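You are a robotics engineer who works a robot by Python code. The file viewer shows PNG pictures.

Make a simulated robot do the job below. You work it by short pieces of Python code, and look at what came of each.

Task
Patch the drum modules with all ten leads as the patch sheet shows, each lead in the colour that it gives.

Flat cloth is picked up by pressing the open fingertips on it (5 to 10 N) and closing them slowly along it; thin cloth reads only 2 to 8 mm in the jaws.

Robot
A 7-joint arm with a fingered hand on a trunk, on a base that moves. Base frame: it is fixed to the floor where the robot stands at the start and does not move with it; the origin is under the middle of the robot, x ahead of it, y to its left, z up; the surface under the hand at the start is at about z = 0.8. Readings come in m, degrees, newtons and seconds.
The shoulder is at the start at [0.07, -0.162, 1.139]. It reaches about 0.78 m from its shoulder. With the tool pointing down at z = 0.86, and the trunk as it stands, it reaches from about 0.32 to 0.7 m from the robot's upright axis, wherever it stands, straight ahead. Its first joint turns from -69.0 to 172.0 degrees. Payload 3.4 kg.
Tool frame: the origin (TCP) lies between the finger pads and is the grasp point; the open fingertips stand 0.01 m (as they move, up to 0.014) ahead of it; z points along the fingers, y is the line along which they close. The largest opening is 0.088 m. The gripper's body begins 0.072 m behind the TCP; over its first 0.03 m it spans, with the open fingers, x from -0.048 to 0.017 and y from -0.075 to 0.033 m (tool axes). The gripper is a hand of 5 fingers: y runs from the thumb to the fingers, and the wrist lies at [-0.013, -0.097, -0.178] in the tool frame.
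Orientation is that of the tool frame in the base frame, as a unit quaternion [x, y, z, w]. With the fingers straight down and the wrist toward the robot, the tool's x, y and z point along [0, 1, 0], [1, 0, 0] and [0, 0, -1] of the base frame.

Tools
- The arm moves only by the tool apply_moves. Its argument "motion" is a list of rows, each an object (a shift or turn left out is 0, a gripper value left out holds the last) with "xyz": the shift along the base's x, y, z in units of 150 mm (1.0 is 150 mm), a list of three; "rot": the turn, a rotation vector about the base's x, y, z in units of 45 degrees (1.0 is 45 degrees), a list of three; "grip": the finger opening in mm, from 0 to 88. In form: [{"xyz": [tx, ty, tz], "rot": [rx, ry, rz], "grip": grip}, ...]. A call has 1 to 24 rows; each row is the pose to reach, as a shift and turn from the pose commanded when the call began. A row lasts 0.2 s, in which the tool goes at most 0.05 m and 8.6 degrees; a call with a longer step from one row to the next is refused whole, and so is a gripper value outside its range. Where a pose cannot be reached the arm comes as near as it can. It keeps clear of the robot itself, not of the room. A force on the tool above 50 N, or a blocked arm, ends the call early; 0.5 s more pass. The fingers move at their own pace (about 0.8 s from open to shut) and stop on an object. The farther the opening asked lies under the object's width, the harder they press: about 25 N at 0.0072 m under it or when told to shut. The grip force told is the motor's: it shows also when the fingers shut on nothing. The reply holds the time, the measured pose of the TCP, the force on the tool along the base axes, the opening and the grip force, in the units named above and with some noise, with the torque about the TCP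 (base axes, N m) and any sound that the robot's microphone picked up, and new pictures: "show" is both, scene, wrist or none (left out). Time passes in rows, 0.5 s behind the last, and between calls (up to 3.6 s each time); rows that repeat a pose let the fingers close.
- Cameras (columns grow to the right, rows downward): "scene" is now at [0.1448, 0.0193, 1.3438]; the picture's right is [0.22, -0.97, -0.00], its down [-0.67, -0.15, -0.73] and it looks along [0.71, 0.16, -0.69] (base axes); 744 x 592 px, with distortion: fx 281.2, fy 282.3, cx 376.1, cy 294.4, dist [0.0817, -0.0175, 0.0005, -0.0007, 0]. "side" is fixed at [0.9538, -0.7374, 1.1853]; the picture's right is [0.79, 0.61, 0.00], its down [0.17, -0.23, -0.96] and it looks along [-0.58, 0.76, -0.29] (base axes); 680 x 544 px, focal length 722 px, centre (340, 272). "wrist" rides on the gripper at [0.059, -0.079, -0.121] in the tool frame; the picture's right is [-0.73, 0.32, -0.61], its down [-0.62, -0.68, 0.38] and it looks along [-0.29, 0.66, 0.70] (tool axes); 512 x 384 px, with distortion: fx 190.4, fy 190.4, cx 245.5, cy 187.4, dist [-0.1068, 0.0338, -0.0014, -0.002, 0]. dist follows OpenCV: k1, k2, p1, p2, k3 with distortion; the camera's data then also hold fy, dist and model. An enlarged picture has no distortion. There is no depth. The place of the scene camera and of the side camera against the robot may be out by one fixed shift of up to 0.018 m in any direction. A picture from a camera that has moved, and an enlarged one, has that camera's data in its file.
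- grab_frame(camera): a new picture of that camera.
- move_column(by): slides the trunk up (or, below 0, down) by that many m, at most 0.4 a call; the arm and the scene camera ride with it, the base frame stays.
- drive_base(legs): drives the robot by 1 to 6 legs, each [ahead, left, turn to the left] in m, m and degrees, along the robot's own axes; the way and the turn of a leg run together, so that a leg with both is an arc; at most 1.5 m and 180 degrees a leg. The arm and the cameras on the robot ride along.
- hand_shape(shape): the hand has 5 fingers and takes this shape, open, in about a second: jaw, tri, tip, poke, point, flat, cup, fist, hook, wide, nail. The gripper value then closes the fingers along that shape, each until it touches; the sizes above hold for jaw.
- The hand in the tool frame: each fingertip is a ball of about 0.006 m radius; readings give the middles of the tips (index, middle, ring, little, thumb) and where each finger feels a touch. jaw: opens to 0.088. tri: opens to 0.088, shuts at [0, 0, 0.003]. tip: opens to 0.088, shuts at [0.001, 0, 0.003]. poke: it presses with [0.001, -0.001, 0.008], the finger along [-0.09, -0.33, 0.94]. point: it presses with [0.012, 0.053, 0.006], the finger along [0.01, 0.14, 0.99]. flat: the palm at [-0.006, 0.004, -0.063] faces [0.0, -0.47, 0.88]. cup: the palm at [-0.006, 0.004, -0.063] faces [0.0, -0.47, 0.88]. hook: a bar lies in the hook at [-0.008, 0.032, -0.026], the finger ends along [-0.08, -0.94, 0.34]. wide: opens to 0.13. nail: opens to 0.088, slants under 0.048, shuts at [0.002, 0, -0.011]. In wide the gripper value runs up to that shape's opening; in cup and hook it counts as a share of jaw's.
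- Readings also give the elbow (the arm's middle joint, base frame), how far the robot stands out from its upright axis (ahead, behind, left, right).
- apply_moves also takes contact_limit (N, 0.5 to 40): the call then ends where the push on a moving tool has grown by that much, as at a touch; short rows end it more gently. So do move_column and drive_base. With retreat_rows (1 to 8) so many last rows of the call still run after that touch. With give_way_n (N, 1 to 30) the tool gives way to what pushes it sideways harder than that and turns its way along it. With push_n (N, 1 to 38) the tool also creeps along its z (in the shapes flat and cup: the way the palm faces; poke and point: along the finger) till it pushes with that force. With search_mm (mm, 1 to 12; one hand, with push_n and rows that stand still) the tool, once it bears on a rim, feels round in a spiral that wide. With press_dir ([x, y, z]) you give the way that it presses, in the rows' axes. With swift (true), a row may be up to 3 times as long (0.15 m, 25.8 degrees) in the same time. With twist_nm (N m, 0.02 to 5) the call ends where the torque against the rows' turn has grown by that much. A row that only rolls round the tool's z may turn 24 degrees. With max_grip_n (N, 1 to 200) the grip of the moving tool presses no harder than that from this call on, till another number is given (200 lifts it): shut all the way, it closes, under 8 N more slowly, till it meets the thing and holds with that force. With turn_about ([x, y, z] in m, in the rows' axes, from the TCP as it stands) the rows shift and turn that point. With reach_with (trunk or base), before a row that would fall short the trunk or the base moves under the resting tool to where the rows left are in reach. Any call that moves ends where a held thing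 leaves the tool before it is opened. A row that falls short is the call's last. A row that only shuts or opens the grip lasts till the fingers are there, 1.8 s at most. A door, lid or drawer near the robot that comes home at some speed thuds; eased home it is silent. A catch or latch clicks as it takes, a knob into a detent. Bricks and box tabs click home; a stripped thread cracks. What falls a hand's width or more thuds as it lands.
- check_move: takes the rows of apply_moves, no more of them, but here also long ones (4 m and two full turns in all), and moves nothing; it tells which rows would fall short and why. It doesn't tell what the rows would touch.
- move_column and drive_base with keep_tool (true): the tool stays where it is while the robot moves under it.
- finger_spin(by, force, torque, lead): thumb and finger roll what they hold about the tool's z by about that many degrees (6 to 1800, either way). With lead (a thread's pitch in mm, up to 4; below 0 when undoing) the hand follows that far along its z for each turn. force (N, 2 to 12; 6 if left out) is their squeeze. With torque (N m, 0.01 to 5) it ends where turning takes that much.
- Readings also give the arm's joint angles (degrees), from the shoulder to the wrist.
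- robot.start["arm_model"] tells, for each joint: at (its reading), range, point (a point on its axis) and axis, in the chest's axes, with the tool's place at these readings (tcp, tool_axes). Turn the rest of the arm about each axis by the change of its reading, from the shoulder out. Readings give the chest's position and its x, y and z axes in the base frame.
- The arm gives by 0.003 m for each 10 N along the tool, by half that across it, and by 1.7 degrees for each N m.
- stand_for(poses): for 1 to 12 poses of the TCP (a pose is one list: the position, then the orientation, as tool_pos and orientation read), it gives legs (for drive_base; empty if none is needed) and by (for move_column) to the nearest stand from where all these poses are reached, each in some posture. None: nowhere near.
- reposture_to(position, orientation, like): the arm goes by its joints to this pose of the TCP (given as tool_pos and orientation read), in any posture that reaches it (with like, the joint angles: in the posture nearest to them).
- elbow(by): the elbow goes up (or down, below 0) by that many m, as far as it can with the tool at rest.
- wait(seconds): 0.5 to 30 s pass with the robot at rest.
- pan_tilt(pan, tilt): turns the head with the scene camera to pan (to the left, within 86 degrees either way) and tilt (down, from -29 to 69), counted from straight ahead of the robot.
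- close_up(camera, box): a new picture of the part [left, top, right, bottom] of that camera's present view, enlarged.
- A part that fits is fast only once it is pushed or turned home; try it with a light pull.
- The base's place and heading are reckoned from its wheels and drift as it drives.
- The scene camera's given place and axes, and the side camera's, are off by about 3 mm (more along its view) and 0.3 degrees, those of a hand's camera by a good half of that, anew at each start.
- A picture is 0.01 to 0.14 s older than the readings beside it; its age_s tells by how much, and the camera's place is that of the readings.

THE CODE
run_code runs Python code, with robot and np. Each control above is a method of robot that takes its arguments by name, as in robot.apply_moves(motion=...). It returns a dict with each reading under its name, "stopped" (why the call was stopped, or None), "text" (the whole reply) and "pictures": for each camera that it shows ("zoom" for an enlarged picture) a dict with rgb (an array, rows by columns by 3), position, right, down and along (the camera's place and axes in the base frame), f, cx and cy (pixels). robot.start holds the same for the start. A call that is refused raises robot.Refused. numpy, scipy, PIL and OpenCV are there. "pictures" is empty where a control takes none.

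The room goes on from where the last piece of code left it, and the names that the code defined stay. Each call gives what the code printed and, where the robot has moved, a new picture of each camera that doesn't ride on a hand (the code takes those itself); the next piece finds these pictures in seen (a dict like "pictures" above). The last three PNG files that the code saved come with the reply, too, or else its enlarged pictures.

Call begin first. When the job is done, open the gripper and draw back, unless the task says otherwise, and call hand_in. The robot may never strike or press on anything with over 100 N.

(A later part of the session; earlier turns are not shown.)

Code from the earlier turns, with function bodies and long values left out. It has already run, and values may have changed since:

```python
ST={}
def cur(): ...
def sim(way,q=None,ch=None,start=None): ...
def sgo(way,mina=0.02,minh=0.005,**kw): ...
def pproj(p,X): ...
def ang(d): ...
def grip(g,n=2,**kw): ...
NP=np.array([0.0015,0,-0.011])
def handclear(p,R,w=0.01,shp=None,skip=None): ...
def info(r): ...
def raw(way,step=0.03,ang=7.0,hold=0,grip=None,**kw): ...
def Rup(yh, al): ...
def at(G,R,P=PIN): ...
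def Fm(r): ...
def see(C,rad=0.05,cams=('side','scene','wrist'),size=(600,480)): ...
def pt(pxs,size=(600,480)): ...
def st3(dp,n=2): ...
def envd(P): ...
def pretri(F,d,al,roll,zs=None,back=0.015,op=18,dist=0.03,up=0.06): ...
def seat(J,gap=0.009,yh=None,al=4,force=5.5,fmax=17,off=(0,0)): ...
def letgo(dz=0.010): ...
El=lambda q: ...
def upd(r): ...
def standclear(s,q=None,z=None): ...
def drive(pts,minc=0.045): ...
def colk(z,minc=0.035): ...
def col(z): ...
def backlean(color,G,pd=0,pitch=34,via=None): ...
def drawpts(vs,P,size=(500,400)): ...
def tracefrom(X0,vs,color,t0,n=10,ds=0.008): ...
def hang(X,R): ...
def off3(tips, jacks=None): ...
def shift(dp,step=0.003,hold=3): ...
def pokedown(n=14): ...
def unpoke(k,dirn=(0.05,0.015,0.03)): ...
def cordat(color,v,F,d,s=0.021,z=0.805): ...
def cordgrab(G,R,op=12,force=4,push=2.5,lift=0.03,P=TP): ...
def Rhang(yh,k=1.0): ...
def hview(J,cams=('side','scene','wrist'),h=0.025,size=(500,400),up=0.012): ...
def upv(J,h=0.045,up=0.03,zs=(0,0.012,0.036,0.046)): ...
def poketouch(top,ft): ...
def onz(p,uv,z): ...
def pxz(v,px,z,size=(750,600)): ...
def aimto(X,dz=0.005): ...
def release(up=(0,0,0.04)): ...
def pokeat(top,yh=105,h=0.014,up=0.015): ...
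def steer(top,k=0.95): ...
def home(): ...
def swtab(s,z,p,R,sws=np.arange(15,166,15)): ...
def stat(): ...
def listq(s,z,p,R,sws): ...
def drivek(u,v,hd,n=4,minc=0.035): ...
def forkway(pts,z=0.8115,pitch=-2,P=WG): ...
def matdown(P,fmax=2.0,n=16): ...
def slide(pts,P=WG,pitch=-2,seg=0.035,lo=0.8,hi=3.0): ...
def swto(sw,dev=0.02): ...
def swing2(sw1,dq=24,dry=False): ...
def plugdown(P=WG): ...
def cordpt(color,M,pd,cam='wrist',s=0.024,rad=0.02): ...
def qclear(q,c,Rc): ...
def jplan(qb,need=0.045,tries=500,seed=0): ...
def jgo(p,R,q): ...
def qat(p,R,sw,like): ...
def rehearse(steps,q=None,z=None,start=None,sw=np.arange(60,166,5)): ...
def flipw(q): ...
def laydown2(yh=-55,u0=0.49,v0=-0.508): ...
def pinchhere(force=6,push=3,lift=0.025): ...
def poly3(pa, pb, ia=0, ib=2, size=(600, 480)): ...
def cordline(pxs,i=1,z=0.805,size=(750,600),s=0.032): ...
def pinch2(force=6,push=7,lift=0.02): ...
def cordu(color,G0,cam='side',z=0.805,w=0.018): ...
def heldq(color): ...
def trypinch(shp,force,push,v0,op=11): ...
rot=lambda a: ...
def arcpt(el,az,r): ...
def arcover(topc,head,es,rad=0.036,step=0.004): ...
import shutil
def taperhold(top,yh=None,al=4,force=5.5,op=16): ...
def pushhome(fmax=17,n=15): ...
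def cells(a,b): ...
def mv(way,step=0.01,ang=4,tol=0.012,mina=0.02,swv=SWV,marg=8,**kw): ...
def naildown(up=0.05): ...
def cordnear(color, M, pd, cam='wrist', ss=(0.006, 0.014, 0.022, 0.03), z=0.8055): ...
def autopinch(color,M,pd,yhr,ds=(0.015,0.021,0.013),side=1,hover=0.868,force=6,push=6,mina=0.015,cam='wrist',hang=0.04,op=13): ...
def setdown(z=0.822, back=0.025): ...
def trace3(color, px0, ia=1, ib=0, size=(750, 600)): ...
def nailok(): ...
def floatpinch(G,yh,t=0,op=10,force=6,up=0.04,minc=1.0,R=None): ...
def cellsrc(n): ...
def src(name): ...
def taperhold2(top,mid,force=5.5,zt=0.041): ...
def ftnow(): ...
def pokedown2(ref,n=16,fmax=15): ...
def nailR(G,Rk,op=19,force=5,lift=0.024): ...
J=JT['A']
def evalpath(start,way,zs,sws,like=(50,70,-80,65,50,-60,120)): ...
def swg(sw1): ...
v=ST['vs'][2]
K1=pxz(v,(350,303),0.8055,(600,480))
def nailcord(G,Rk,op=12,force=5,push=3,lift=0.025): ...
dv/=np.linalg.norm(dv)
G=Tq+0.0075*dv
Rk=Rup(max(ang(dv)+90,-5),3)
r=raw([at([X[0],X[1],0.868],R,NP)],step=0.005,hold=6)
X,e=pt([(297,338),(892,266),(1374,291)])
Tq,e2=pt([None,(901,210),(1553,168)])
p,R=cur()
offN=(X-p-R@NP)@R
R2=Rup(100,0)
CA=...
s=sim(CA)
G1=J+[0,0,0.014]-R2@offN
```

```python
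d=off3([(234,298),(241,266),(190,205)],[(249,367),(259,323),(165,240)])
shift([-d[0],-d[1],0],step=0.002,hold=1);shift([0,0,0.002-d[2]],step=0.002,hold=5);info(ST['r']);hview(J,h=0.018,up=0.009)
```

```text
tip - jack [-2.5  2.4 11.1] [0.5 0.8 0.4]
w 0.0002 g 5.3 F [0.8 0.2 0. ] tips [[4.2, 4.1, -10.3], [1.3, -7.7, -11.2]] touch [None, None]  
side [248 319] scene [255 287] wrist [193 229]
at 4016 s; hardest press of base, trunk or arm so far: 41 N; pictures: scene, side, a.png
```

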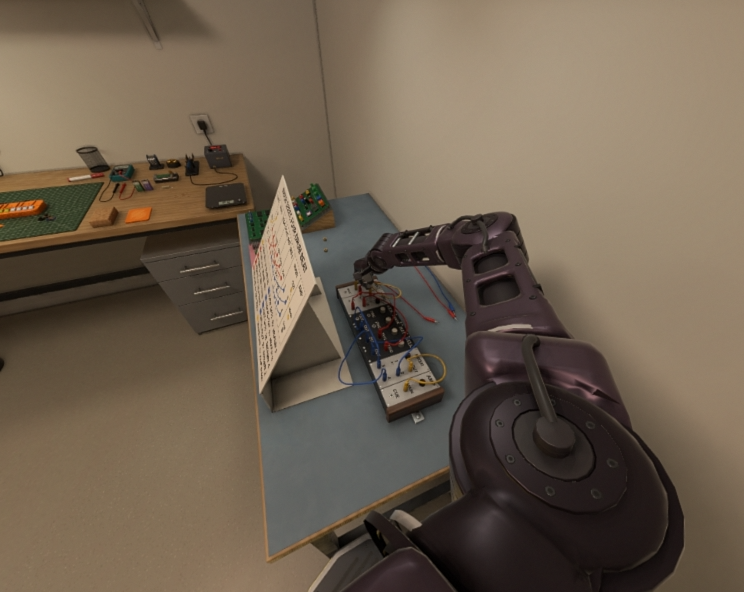

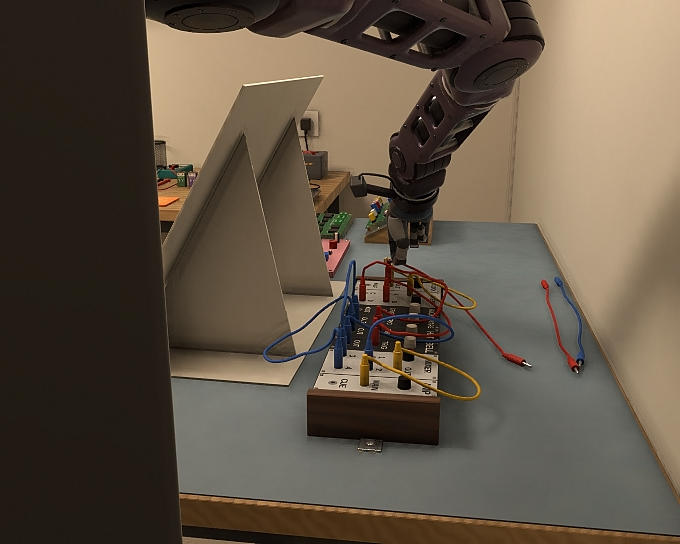

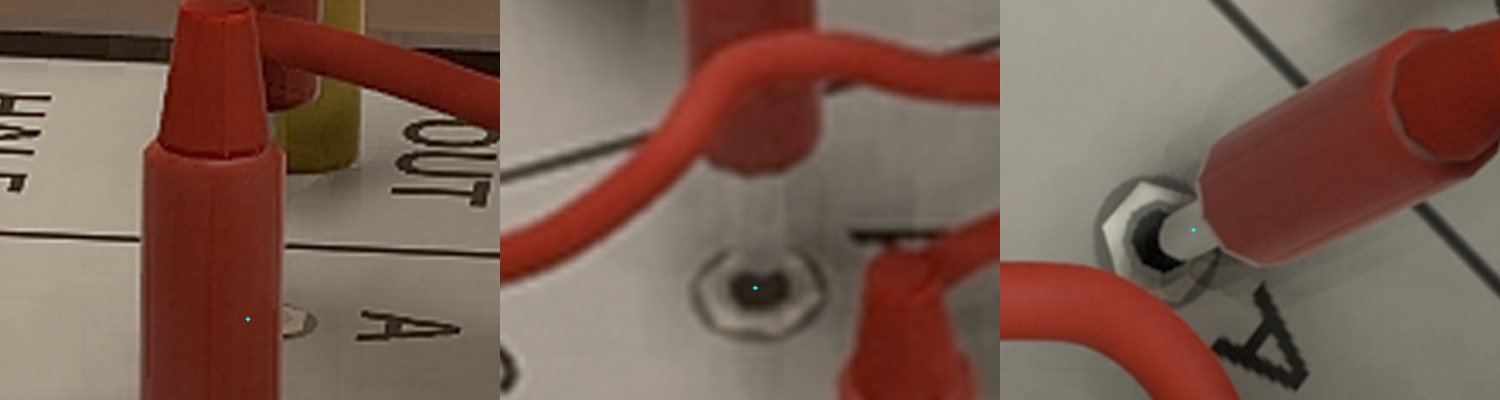

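```python
d=off3([None,(258,271),(166,238)],[None,(259,289),(159,240)])
p,R=ST['cmd'];p=p+[-d[0]*0.7,-d[1]*0.7,0];r=raw([(p,R),(p+[0,0,-0.004],R)],step=0.002,hold=2);print(Fm(r).round(2))
for k in (1,2,3):
    r=raw([(p+[0,0,-0.004-0.0015*k],R)],step=0.0008,hold=2);f=Fm(r);print(f.round(2))
    if f[2]>2.5: break
info(r);upv(J,h=0.04,up=0.032)
```

```text
tip - jack [-0.3 -1.1  3. ] [0. 0.]
[ 0.02  0.19 -0.46]
[ 0.08 -0.13  0.16]
[-0.11 -0.06  0.43]
[-0.12 -0.03  0.72]
w 0.0002 g 4.8 F [-0.1 -0.3  1.1] tips [[4.2, 4.1, -10.3], [1.3, -7.7, -11.2]] touch [None, None]  
side [246 390] scene [258 340] wrist [156 248]
at 4020 s; hardest press of base, trunk or arm so far: 41 N; pictures: scene, side, a.png
```

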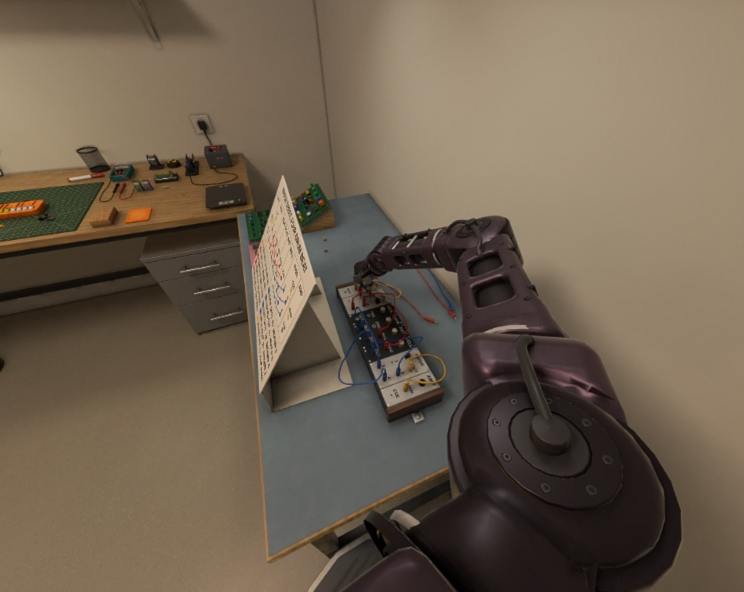

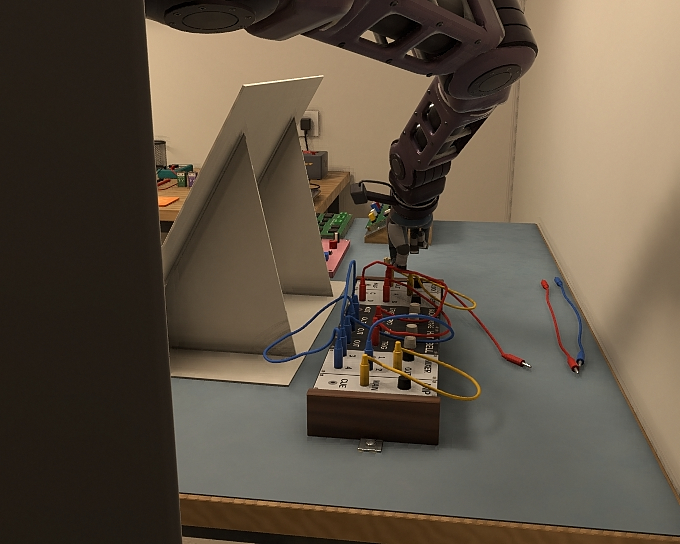

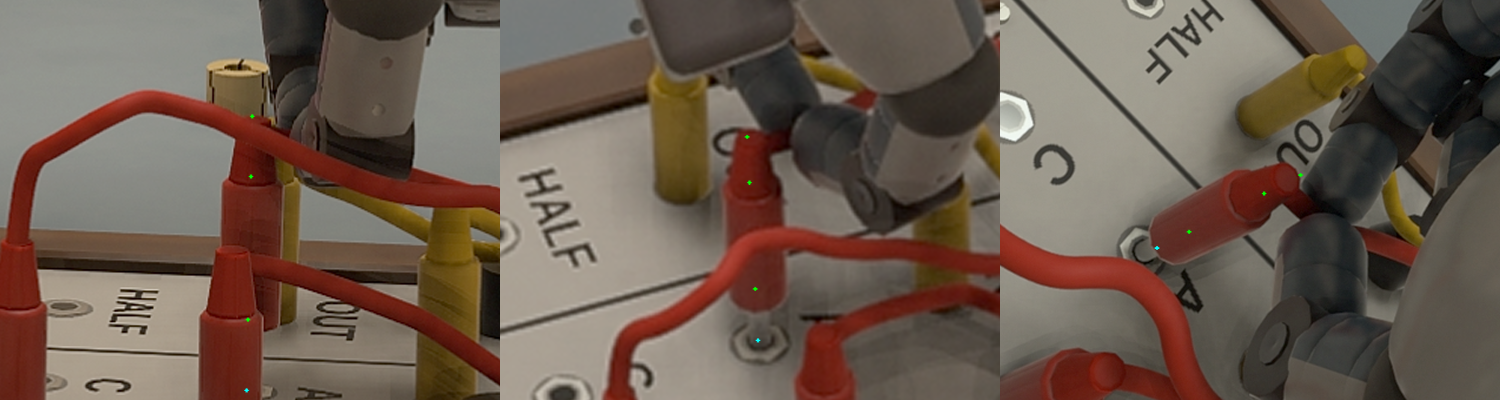

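```python
p,R=ST['cmd'];fs=[]
for k in range(1,6):
    r=raw([(p+[0,0,-0.0013*k],R)],step=0.0007,hold=2);f=Fm(r);fs.append(f[2]);print(f.round(2),r.get('touch'))
    if f[2]>4 or (k>1 and f[2]<max(fs)-0.9): break
info(r);print((cur()[0]+R@NP-J).round(4));upv(J,h=0.04,up=0.032)
```

```text
[0.52 0.35 0.64] None
[0.37 0.16 0.9 ] None
[ 0.31 -0.1   0.61] None
[ 0.01 -0.23  1.42] None
[-0.23  0.33  1.49] None
w 0.0002 g 5.0 F [0.3 0.4 1.6] tips [[4.2, 4.1, -10.3], [1.3, -7.7, -11.2]] touch [None, None]  
[ 0.0123 -0.0009  0.0402]
side [246 390] scene [258 340] wrist [154 249]
at 4024 s; hardest press of base, trunk or arm so far: 41 N; pictures: scene, side, a.png
```

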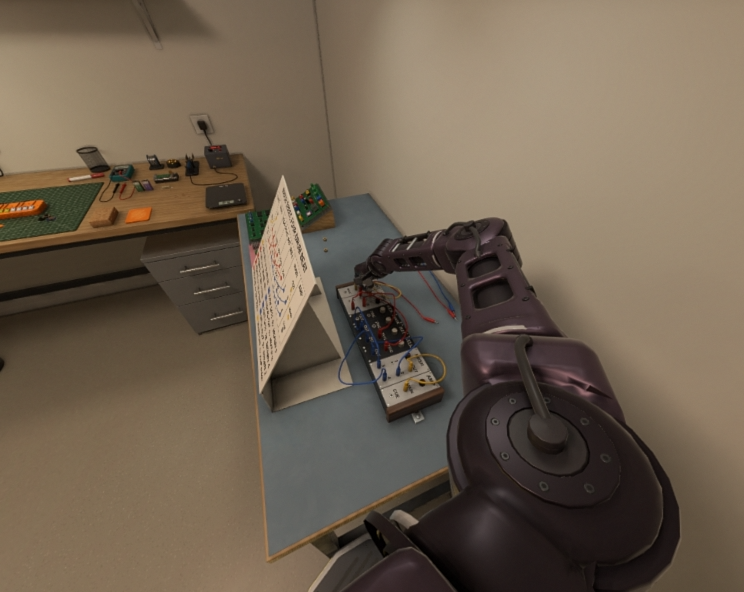

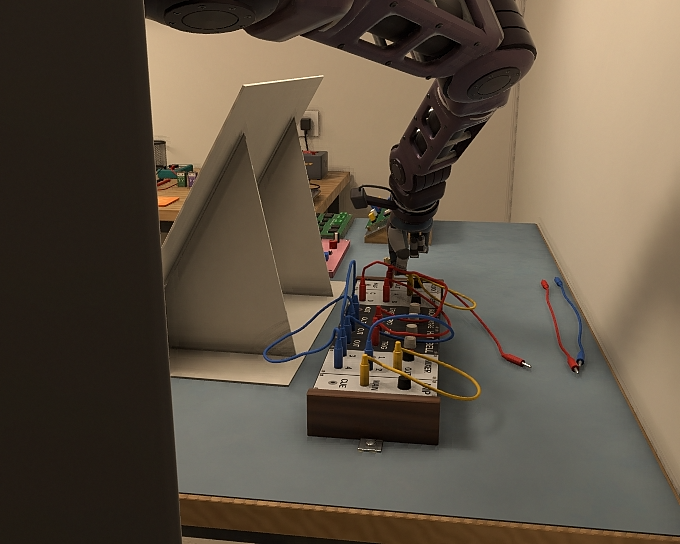

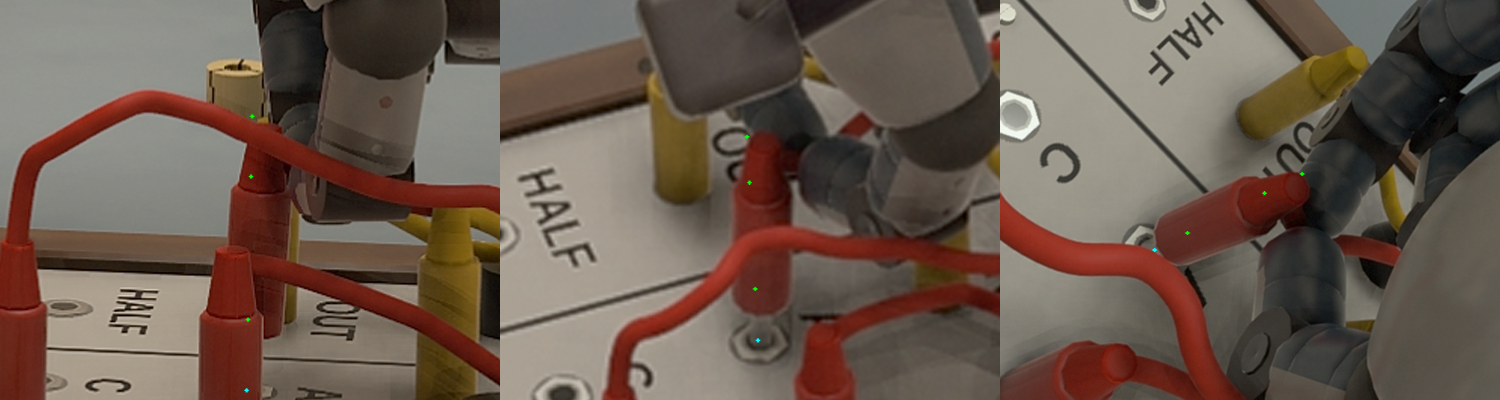

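```python
p,R=ST['cmd'];p=p+[-0.0025,0,0];raw([(p,R)],step=0.0012,hold=1);fs=[]
for k in range(1,4):
    r=raw([(p+[-0.0003*k,0,-0.0013*k],R)],step=0.0007,hold=2);f=Fm(r);fs.append(f[2]);print(f.round(2),r.get('touch'))
    if f[2]>4 or (k>1 and f[2]<max(fs)-0.9): break
upv(J,h=0.04,up=0.032);shutil.copy('a.png','b.png')
shift([0,0,0.005],step=0.0012,hold=1)
for w in (3.2,6.4,9.6): r=grip(w,2)
info(r);upv(J,h=0.04,up=0.032)
```

```text
[-0.19 -0.05  1.92] None
[ 0.17 -0.05  2.38] [[0.0075, 0.0015, -0.0089], None, None, None, None]
[ 0.25 -0.28  3.19] [[0.0071, 0.0025, -0.0092], None, None, None, [0.0075, -0.0041, -0.0078]]
side [246 390] scene [258 340] wrist [150 248] 
w 0.0082 g 0.0 F [-0.6 -0.6 -0. ] tips [[2.6, 11.0, -10.1], [1.4, -11.5, -11.9]] touch [None, None]  
side [246 390] scene [258 340] wrist [152 248]
at 4032 s; hardest press of base, trunk or arm so far: 41 N; pictures: scene, side, b.png, a.png
```

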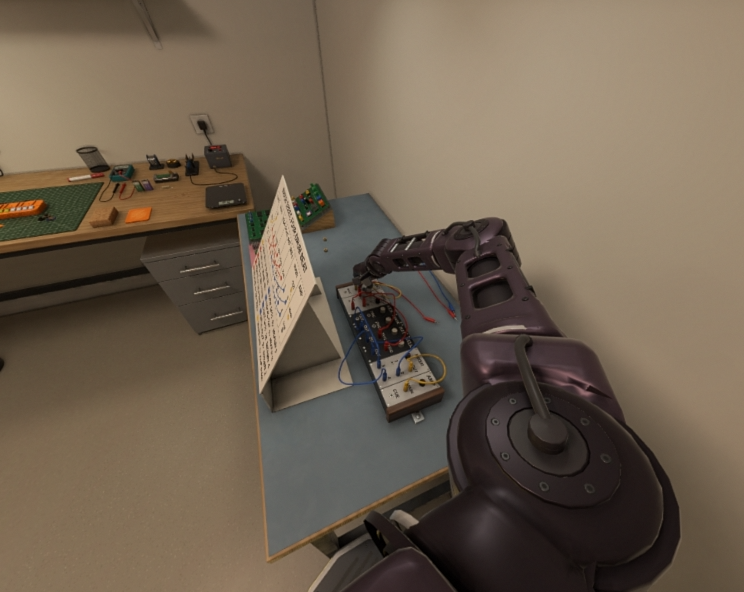

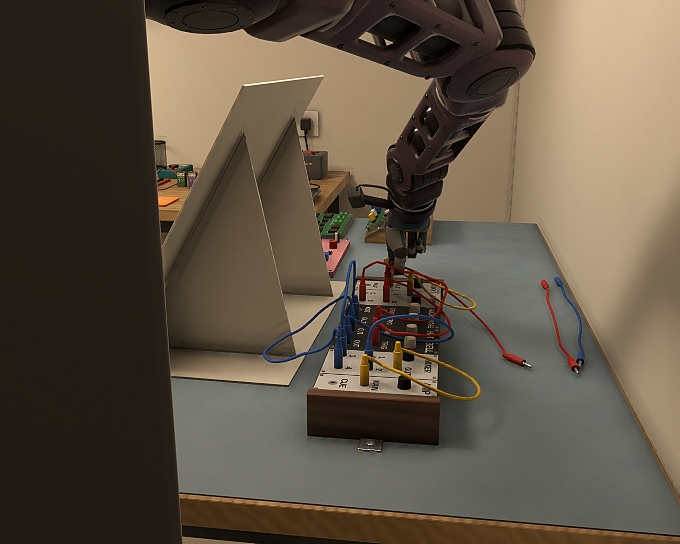

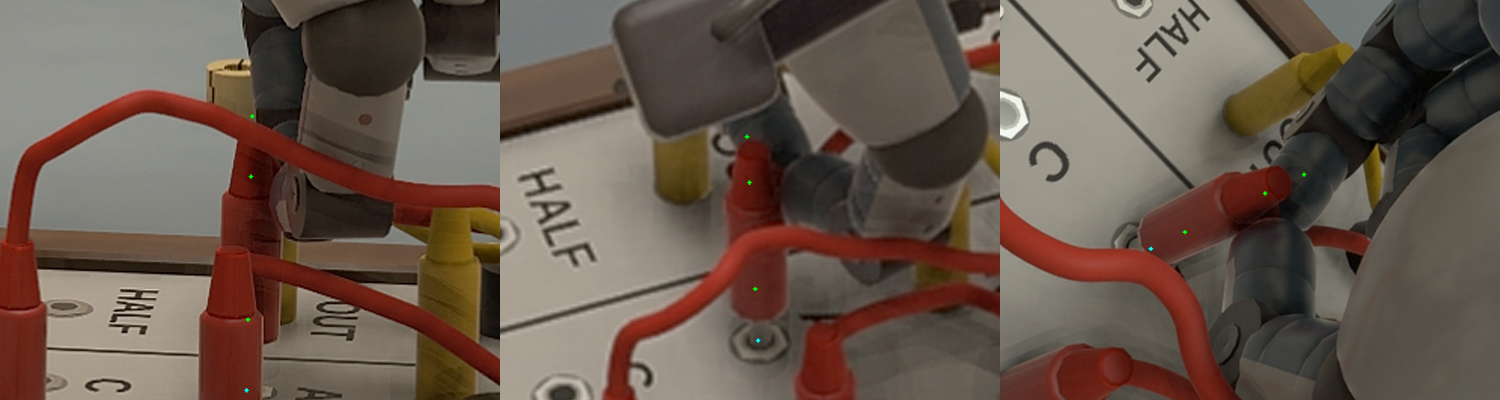

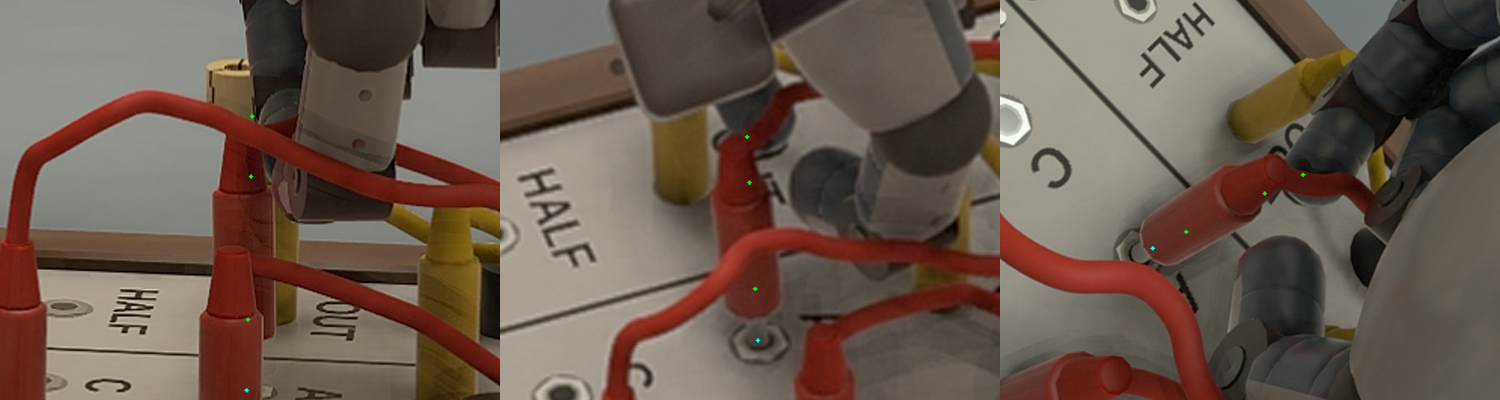

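```python
p,R=ST['cmd']
for w in (13,16.5,20): r=raw([(p+R[:,1]*0.001*(w-10)/4+[0,0,0.0002*(w-10)],R)],grip=w,hold=1)
info(r);upv(J,h=0.045,up=0.034)
```

```text
w 0.0202 g 0.0 F [-0.  -0.8  0.4] tips [[1.9, 16.4, -10.8], [1.3, -15.6, -11.7]] touch [None, None]  
side [246 379] scene [257 332] wrist [160 242]
at 4035 s; hardest press of base, trunk or arm so far: 41 N; pictures: scene, side, a.png
```

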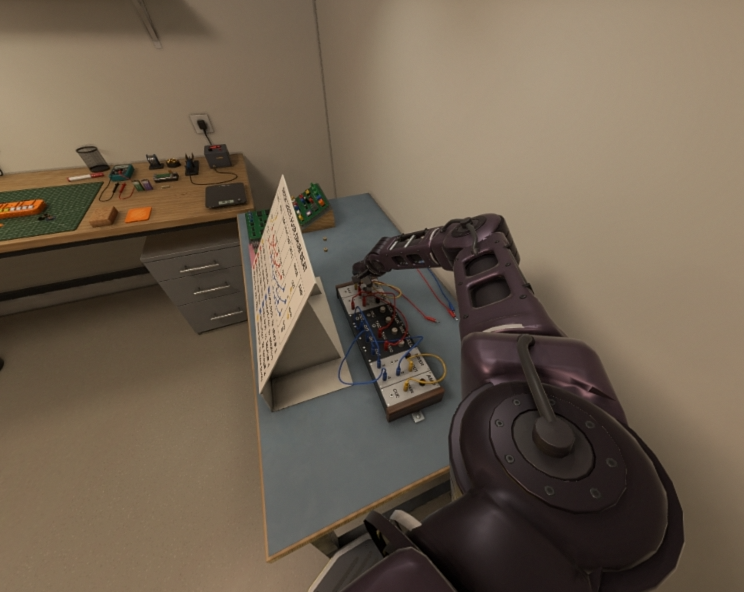

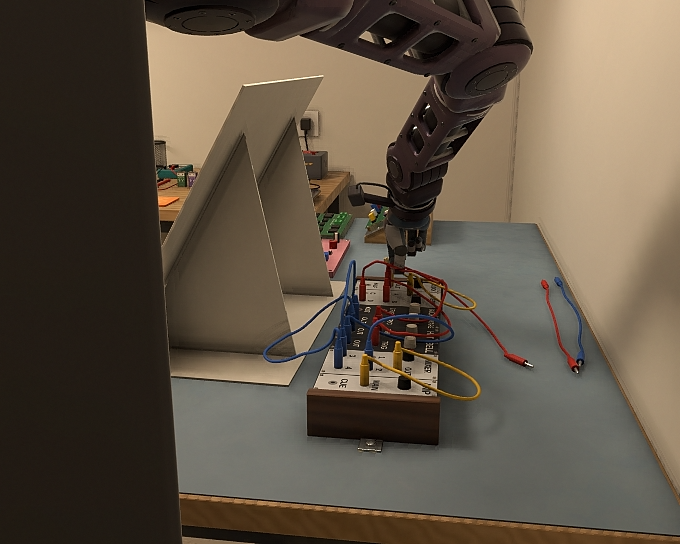

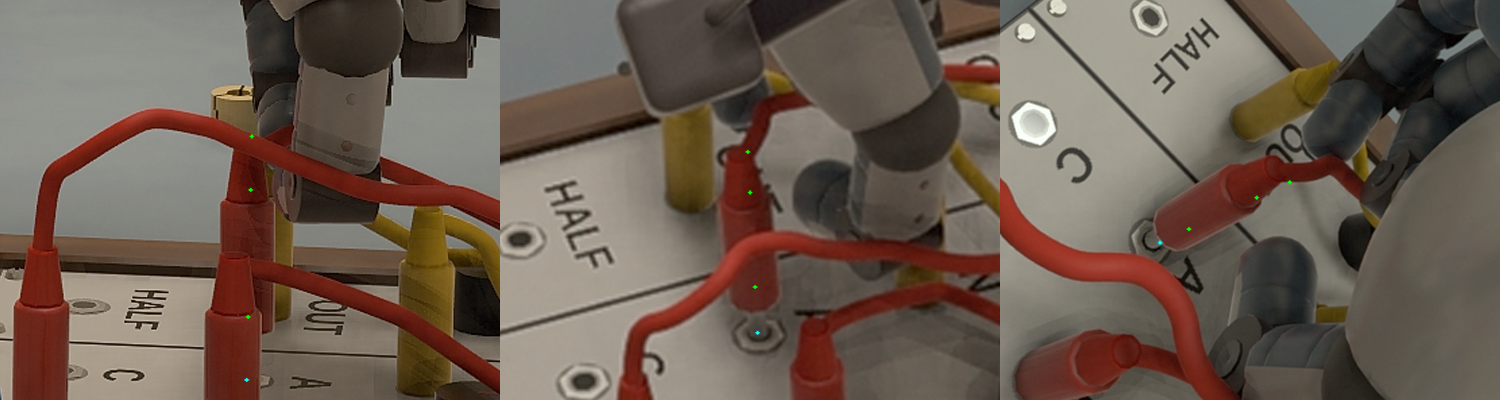

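```python
p,R=ST['cmd'];r=raw([(p+R[:,1]*0.003+[0,0,0.002],R)],grip=24,step=0.002,hold=2)
p,R=ST['cmd'];r=raw([(p+[0,0,0.04],R)],step=0.003,hold=1,contact_limit=2.5);info(r)
assert not r['stopped']
pokeat(np.array([-0.001,0.002,0.0445]),yh=100,up=0.012);stat()
```

```text
w 0.0246 g 0.0 F [ 0.3 -0.1 -0.3] tips [[1.8, 18.2, -11.1], [1.4, -19.0, -12.0]] touch [None, None]  
{'q': array([ 54.,  71., -85.,  75.,  12., -13.,  88.]), 'arm': 0.098, 'hand': 0.093, 'marg': 36, 'err': 0.0, 'jump': 25, 'sw': 109}
t=4050 tcp [ 0.3982 -0.1011  0.9088] F [-0.  -0.2  0.2] w 0.0001 g 0.0 elb [ 0.539 -0.453  1.18 ] q [53, 71, -84, 77, 13, -14, 87] 
side [246 385] scene [257 336] wrist [151 289] 
z 1.250 sw 108 clear [0.105 0.095] [53, 71, -84, 77, 13, -14, 87] [ 0.398 -0.101  0.909]
at 4050 s; hardest press of base, trunk or arm so far: 41 N; pictures: scene, side, a.png
```

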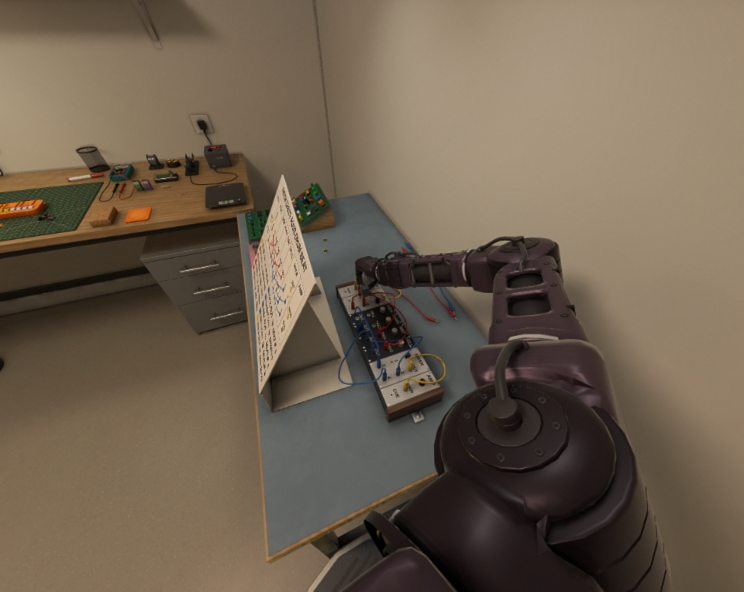

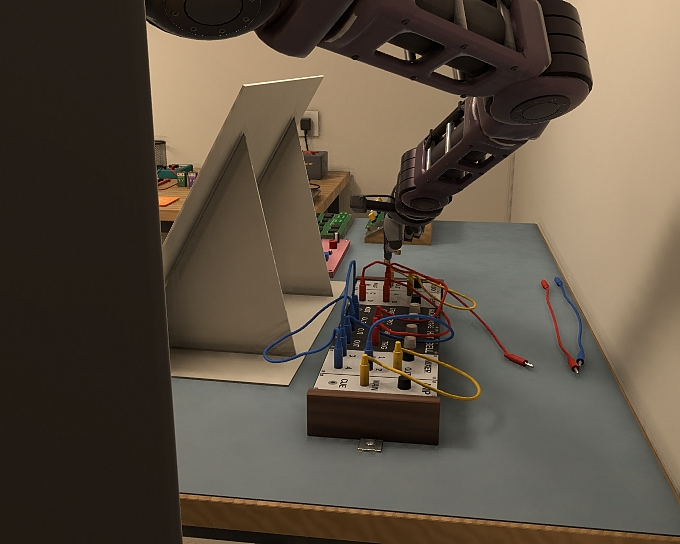

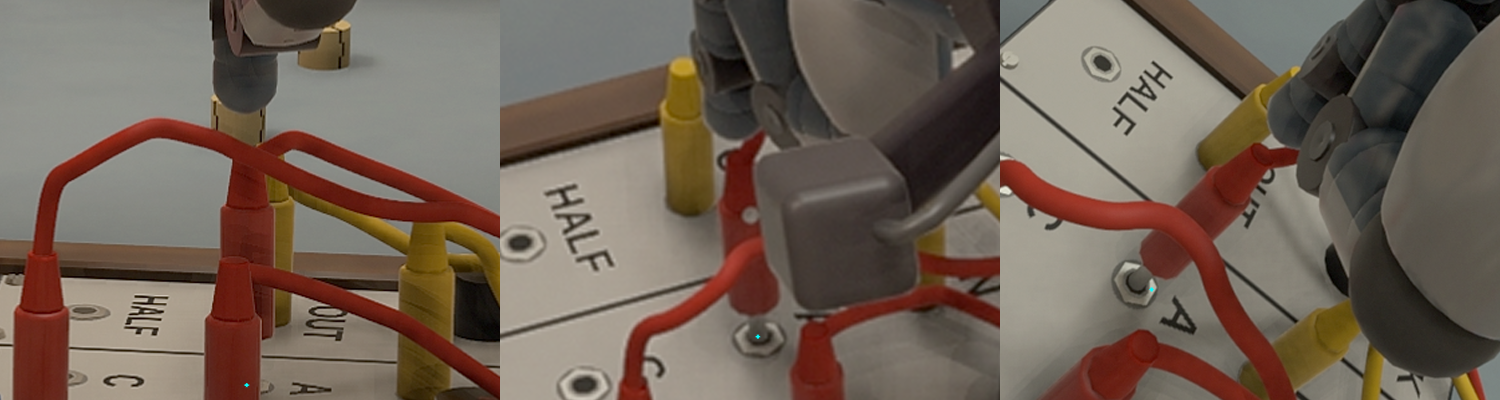

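```python
def finish(top,ft):
    f0=[]
    for i in range(3): raw([ST['cmd']],hold=0);f0.append(ftnow())
    ref=(np.mean(f0,0)-ft*1e3)[:2];print('ref',ref.round(1))
    ok=poketouch(top+np.r_[top[:2]*0.05,0],ft);s=False
    if ok:
        if np.linalg.norm(top[:2])>0.001: steer(top,1.0)
        s=pokedown2(ref,n=20)
        if s: home()
    print('touch',ok,'snap',s);upv(J,h=0.035,up=0.022,zs=(0,0.024,0.034));return s
jk=[(250,385),(259,338),(137,284)]
top=off3([(248,156),(238,156),(259,153)],jk);ft=off3([(245,80),(232,112),(300,118)],jk)
finish(top,ft)
```

```text
tip - jack [-1.3  4.6 42.1] [0.3 0.7 0.4]
tip - jack [-2.3  1.  57. ] [0.2 0.2 0.1]
ref [-1.4 -0.9]
ft [-2.8  4.2 58.8] F [ 0.1 -0.4  0.1] None 
ft [-2.7  4.6 51.1] F [-0.1 -0.2  0. ] None 
ft [-1.4  2.3 49.6] F [-0.1  0.4  0.6] [ 0.5 -0.2 -6.2] 
ft [-1.8  4.9 50.1] F [0.2 0.  0.2] None 
ft [-1.2  5.3 49.9] F [-0.3  0.4  1. ] [ 0.1 -3.2 -5.1] 
ft [-1.   4.2 48. ] F [0.  0.6 1.2] None 
ft [-0.7  4.6 47.7] F [ 0.3  0.5 -0.1] None 
ft [-1.8  3.8 45.6] F [0.  0.1 0.2] None 
ft [-1.2  3.7 46.4] F [0.5 0.3 0.5] None 
touch False snap False
side [247 349] scene [256 310] wrist [169 274]
at 4060 s; hardest press of base, trunk or arm so far: 41 N; pictures: scene, side, a.png
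```

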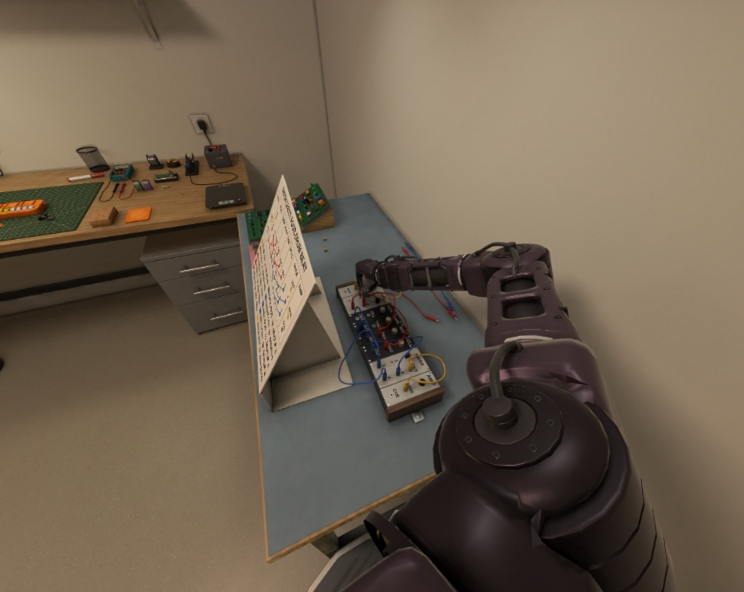

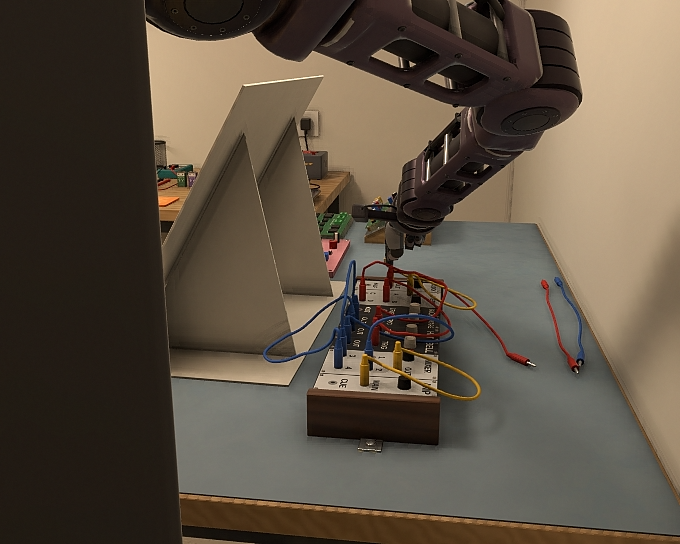

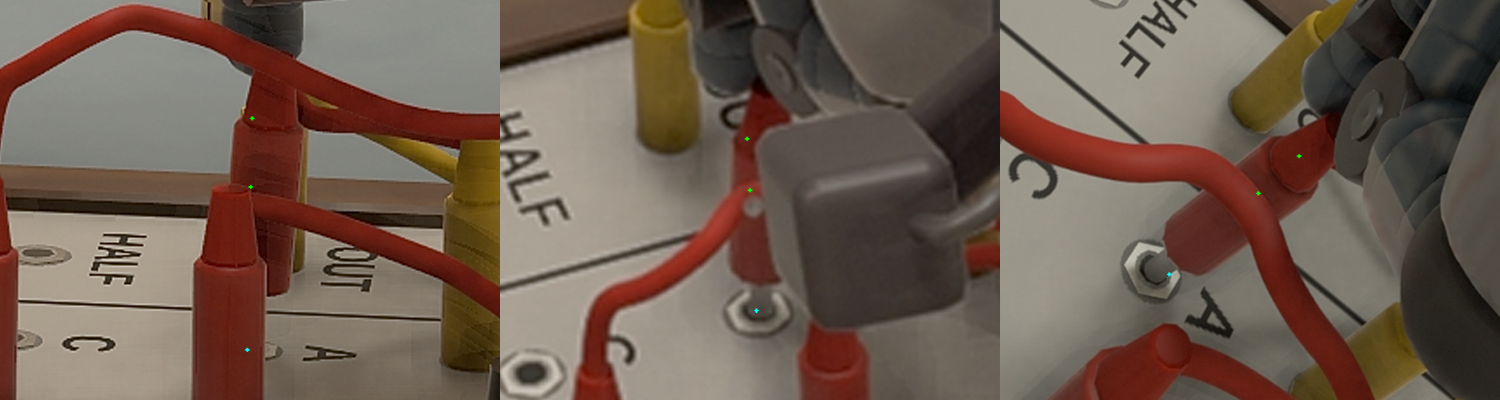

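```python
r=shift([0,0.001,0.014],step=0.002,hold=3);hview(J,h=0.035,up=0.028)
```

```text
side [246 390] scene [258 340] wrist [151 290]
at 4066 s; hardest press of base, trunk or arm so far: 41 N; pictures: scene, side, a.png
```

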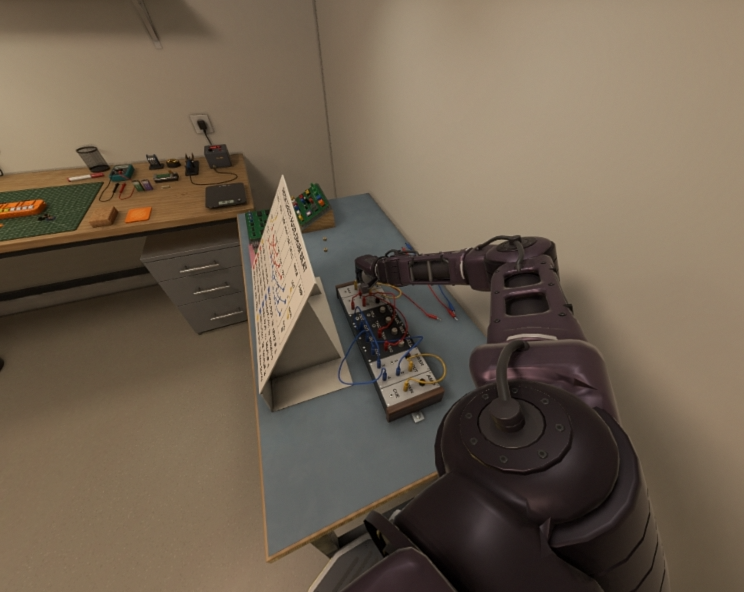

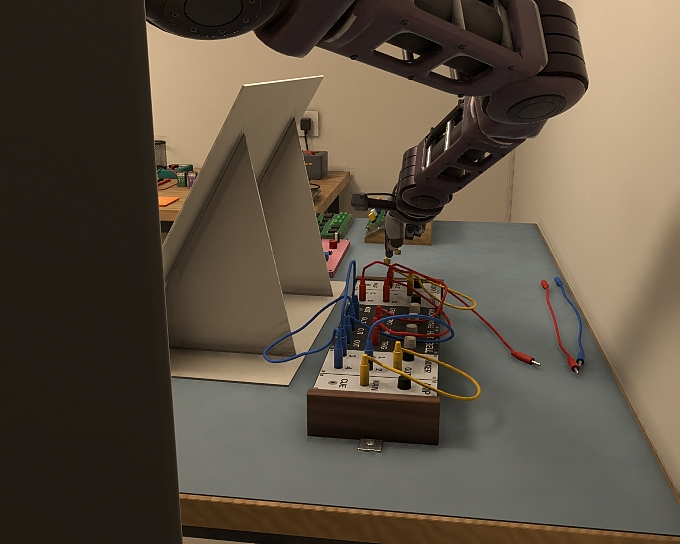

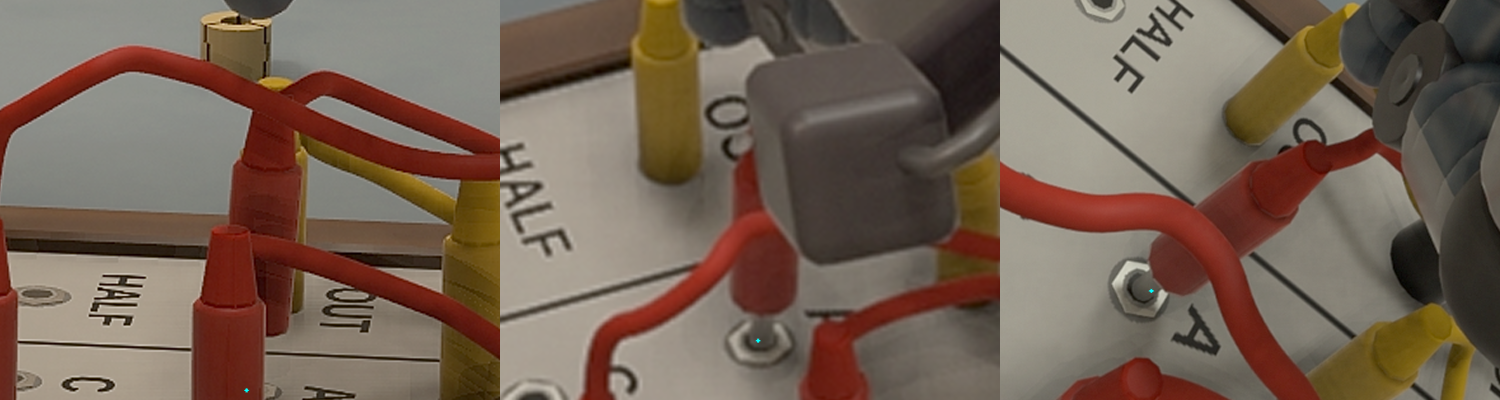

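```python
def topL(px,jpx,i=2,L=0.044):
    v,A,im=ST['av'][i];un=lambda q:np.linalg.solve(A[:,:2],np.array(q,float)-A[:,2]);uv=un(px)-un(jpx)+pproj(v,J[None])[0]
    P_=np.array([onz(v,uv,z) for z in J[2]+np.arange(0.03,0.052,0.0001)])-J;return P_[np.argmin(abs(np.linalg.norm(P_,axis=1)-L))]
jk=[(250,390),(259,341),(141,288)]
top=topL((316,156),jk[2]);print(top*1e3);sh=off3([(266,166),None,(277,188)],jk)
f=ftnow();d=np.r_[top[:2]*1e3+[-1.4,-0.9]+[-0.3,-0.7]-f[:2],0];st3(d);st3([0,0,53.5-ftnow()[2]]);hview(J,h=0.022,up=0.04)
```

```text
[ 2.5662 -0.8614 43.9   ]
tip - jack [ 2.1  0.3 33.2] [0.6 0.6]
ft [ 1.7 -2.4 59.7] F [-0.3  0.4 -0. ] None 
ft [ 1.5 -1.6 53.8] F [0.5 0.2 0.3] None 
side [241 632] scene [267 518] wrist [ 21 417]
at 4071 s; hardest press of base, trunk or arm so far: 41 N; pictures: scene, side, a.png
```

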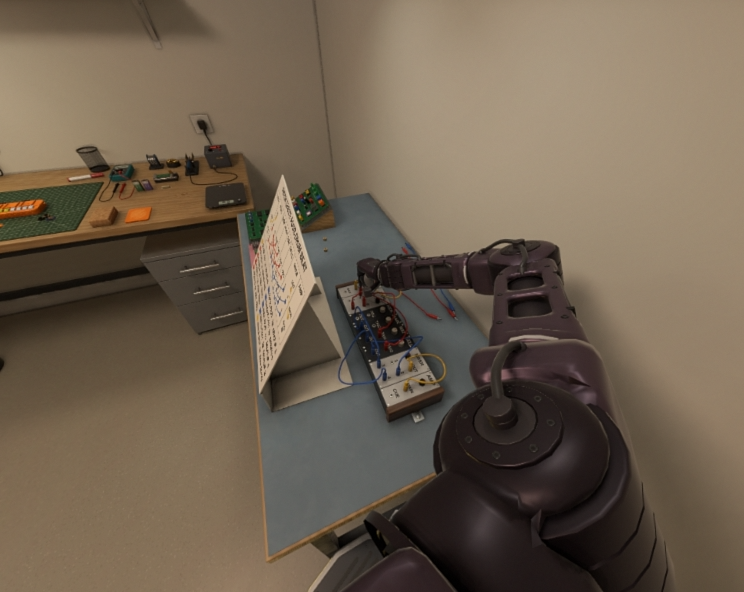

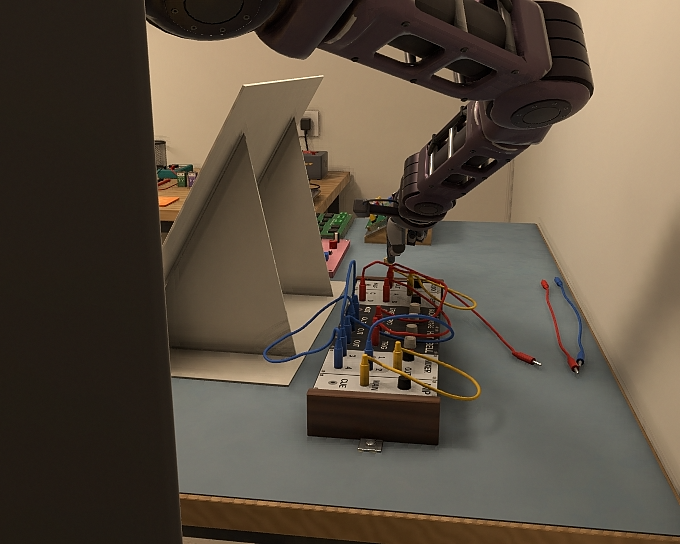

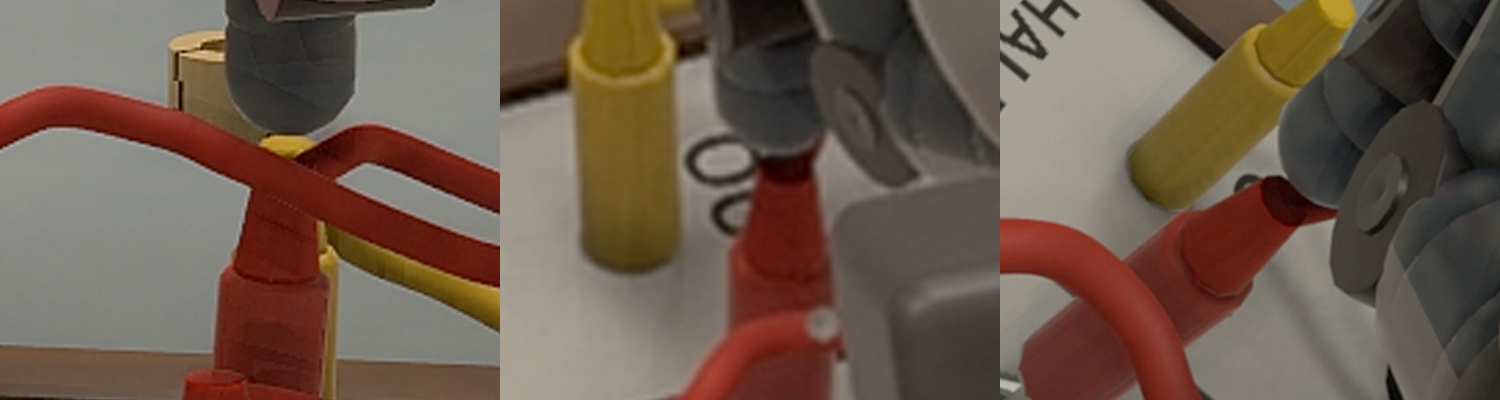

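```python
a=off3([None,(286,166),(286,200)]);b=off3([(291,70),(275,100),(342,150)]);print((a-b)*1e3)
d=(a-b)*1e3;d[1]=min(d[1],0.5);st3([d[0],d[1]-0.3,0]);ok=False
for i in range(9):
    f=st3([0,0,-0.8])
    if f[2]>1.8: ok=True;break
    if ftnow()[2]<47.5: break
if ok:
    steer(top,1.0);ref=ftnow()[:2];ref=0.5*(ref+np.array([-1.0,-1.0]));s=pokedown2(ref,n=20)
    if s: home()
    print(s)
upv(J,h=0.035,up=0.022,zs=(0,0.024,0.034))
```

```text
tip - jack [ 1.3 -5.8 48.1] [0.6 0.6]
tip - jack [ 2.7 -0.6 51.8] [0.8 0.2 0.6]
[-1.418  -5.1629 -3.6273]
ft [ 0.5 -8.1 53.7] F [-0.2  0.1  0.1] None 
ft [-0.8 -5.6 52.6] F [0.2 0.2 0.5] None 
ft [ 0.  -6.6 52.8] F [ 0.2 -0.3 -0.2] None 
ft [ 0.2 -5.8 52.1] F [-0.1  0.  -0.1] None 
ft [-0.5 -6.7 49.1] F [ 0.1 -0.   0.4] [-0.2  1.4 -4.9] 
ft [-1.1 -5.6 48.9] F [-0.  -0.   1.6] [-0.4  4.3 -3.6] 
ft [-1.  -6.1 48.6] F [0.4 0.  2.8] [-0.5  4.1 -5.7] 
ft [-3.8 -5.2 48.8] F [-0.3  0.   2.2] [ 0.3  3.2 -3.8] 
ft [-1.6 -5.7 48.5] F [-0.2 -0.   2.4] [ 0.9  3.4 -4.1] 
ft [-3.6 -4.5 46.8] F [ 0.2 -0.2  2.3] [ 0.2  3.7 -4.4] 
ft [-3.  -5.1 46.3] F [-0.3 -0.5  3.6] [ 0.7  3.3 -3.8] 
ft [-1.6 -3.5 46.2] F [-0.8 -0.3  7. ] [-0.2  3.9 -3.8] 
ft [-1.9 -3.1 46.1] F [-0.8 -0.3  8.8] [-0.1  2.8 -5.1] 
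ft [ -1.9 -10.9  45.9] F [-0.6  1.1  7.8] [ 1.9  3.2 -4. ] 
ft [-1.9 -8.2 39.3] F [ 0.2 -4.2  0.8] [-0.2  6.5 -0.1] 
False
side [247 349] scene [256 310] wrist [167 278]
at 4086 s; hardest press of base, trunk or arm so far: 41 N; pictures: scene, side, a.png
```

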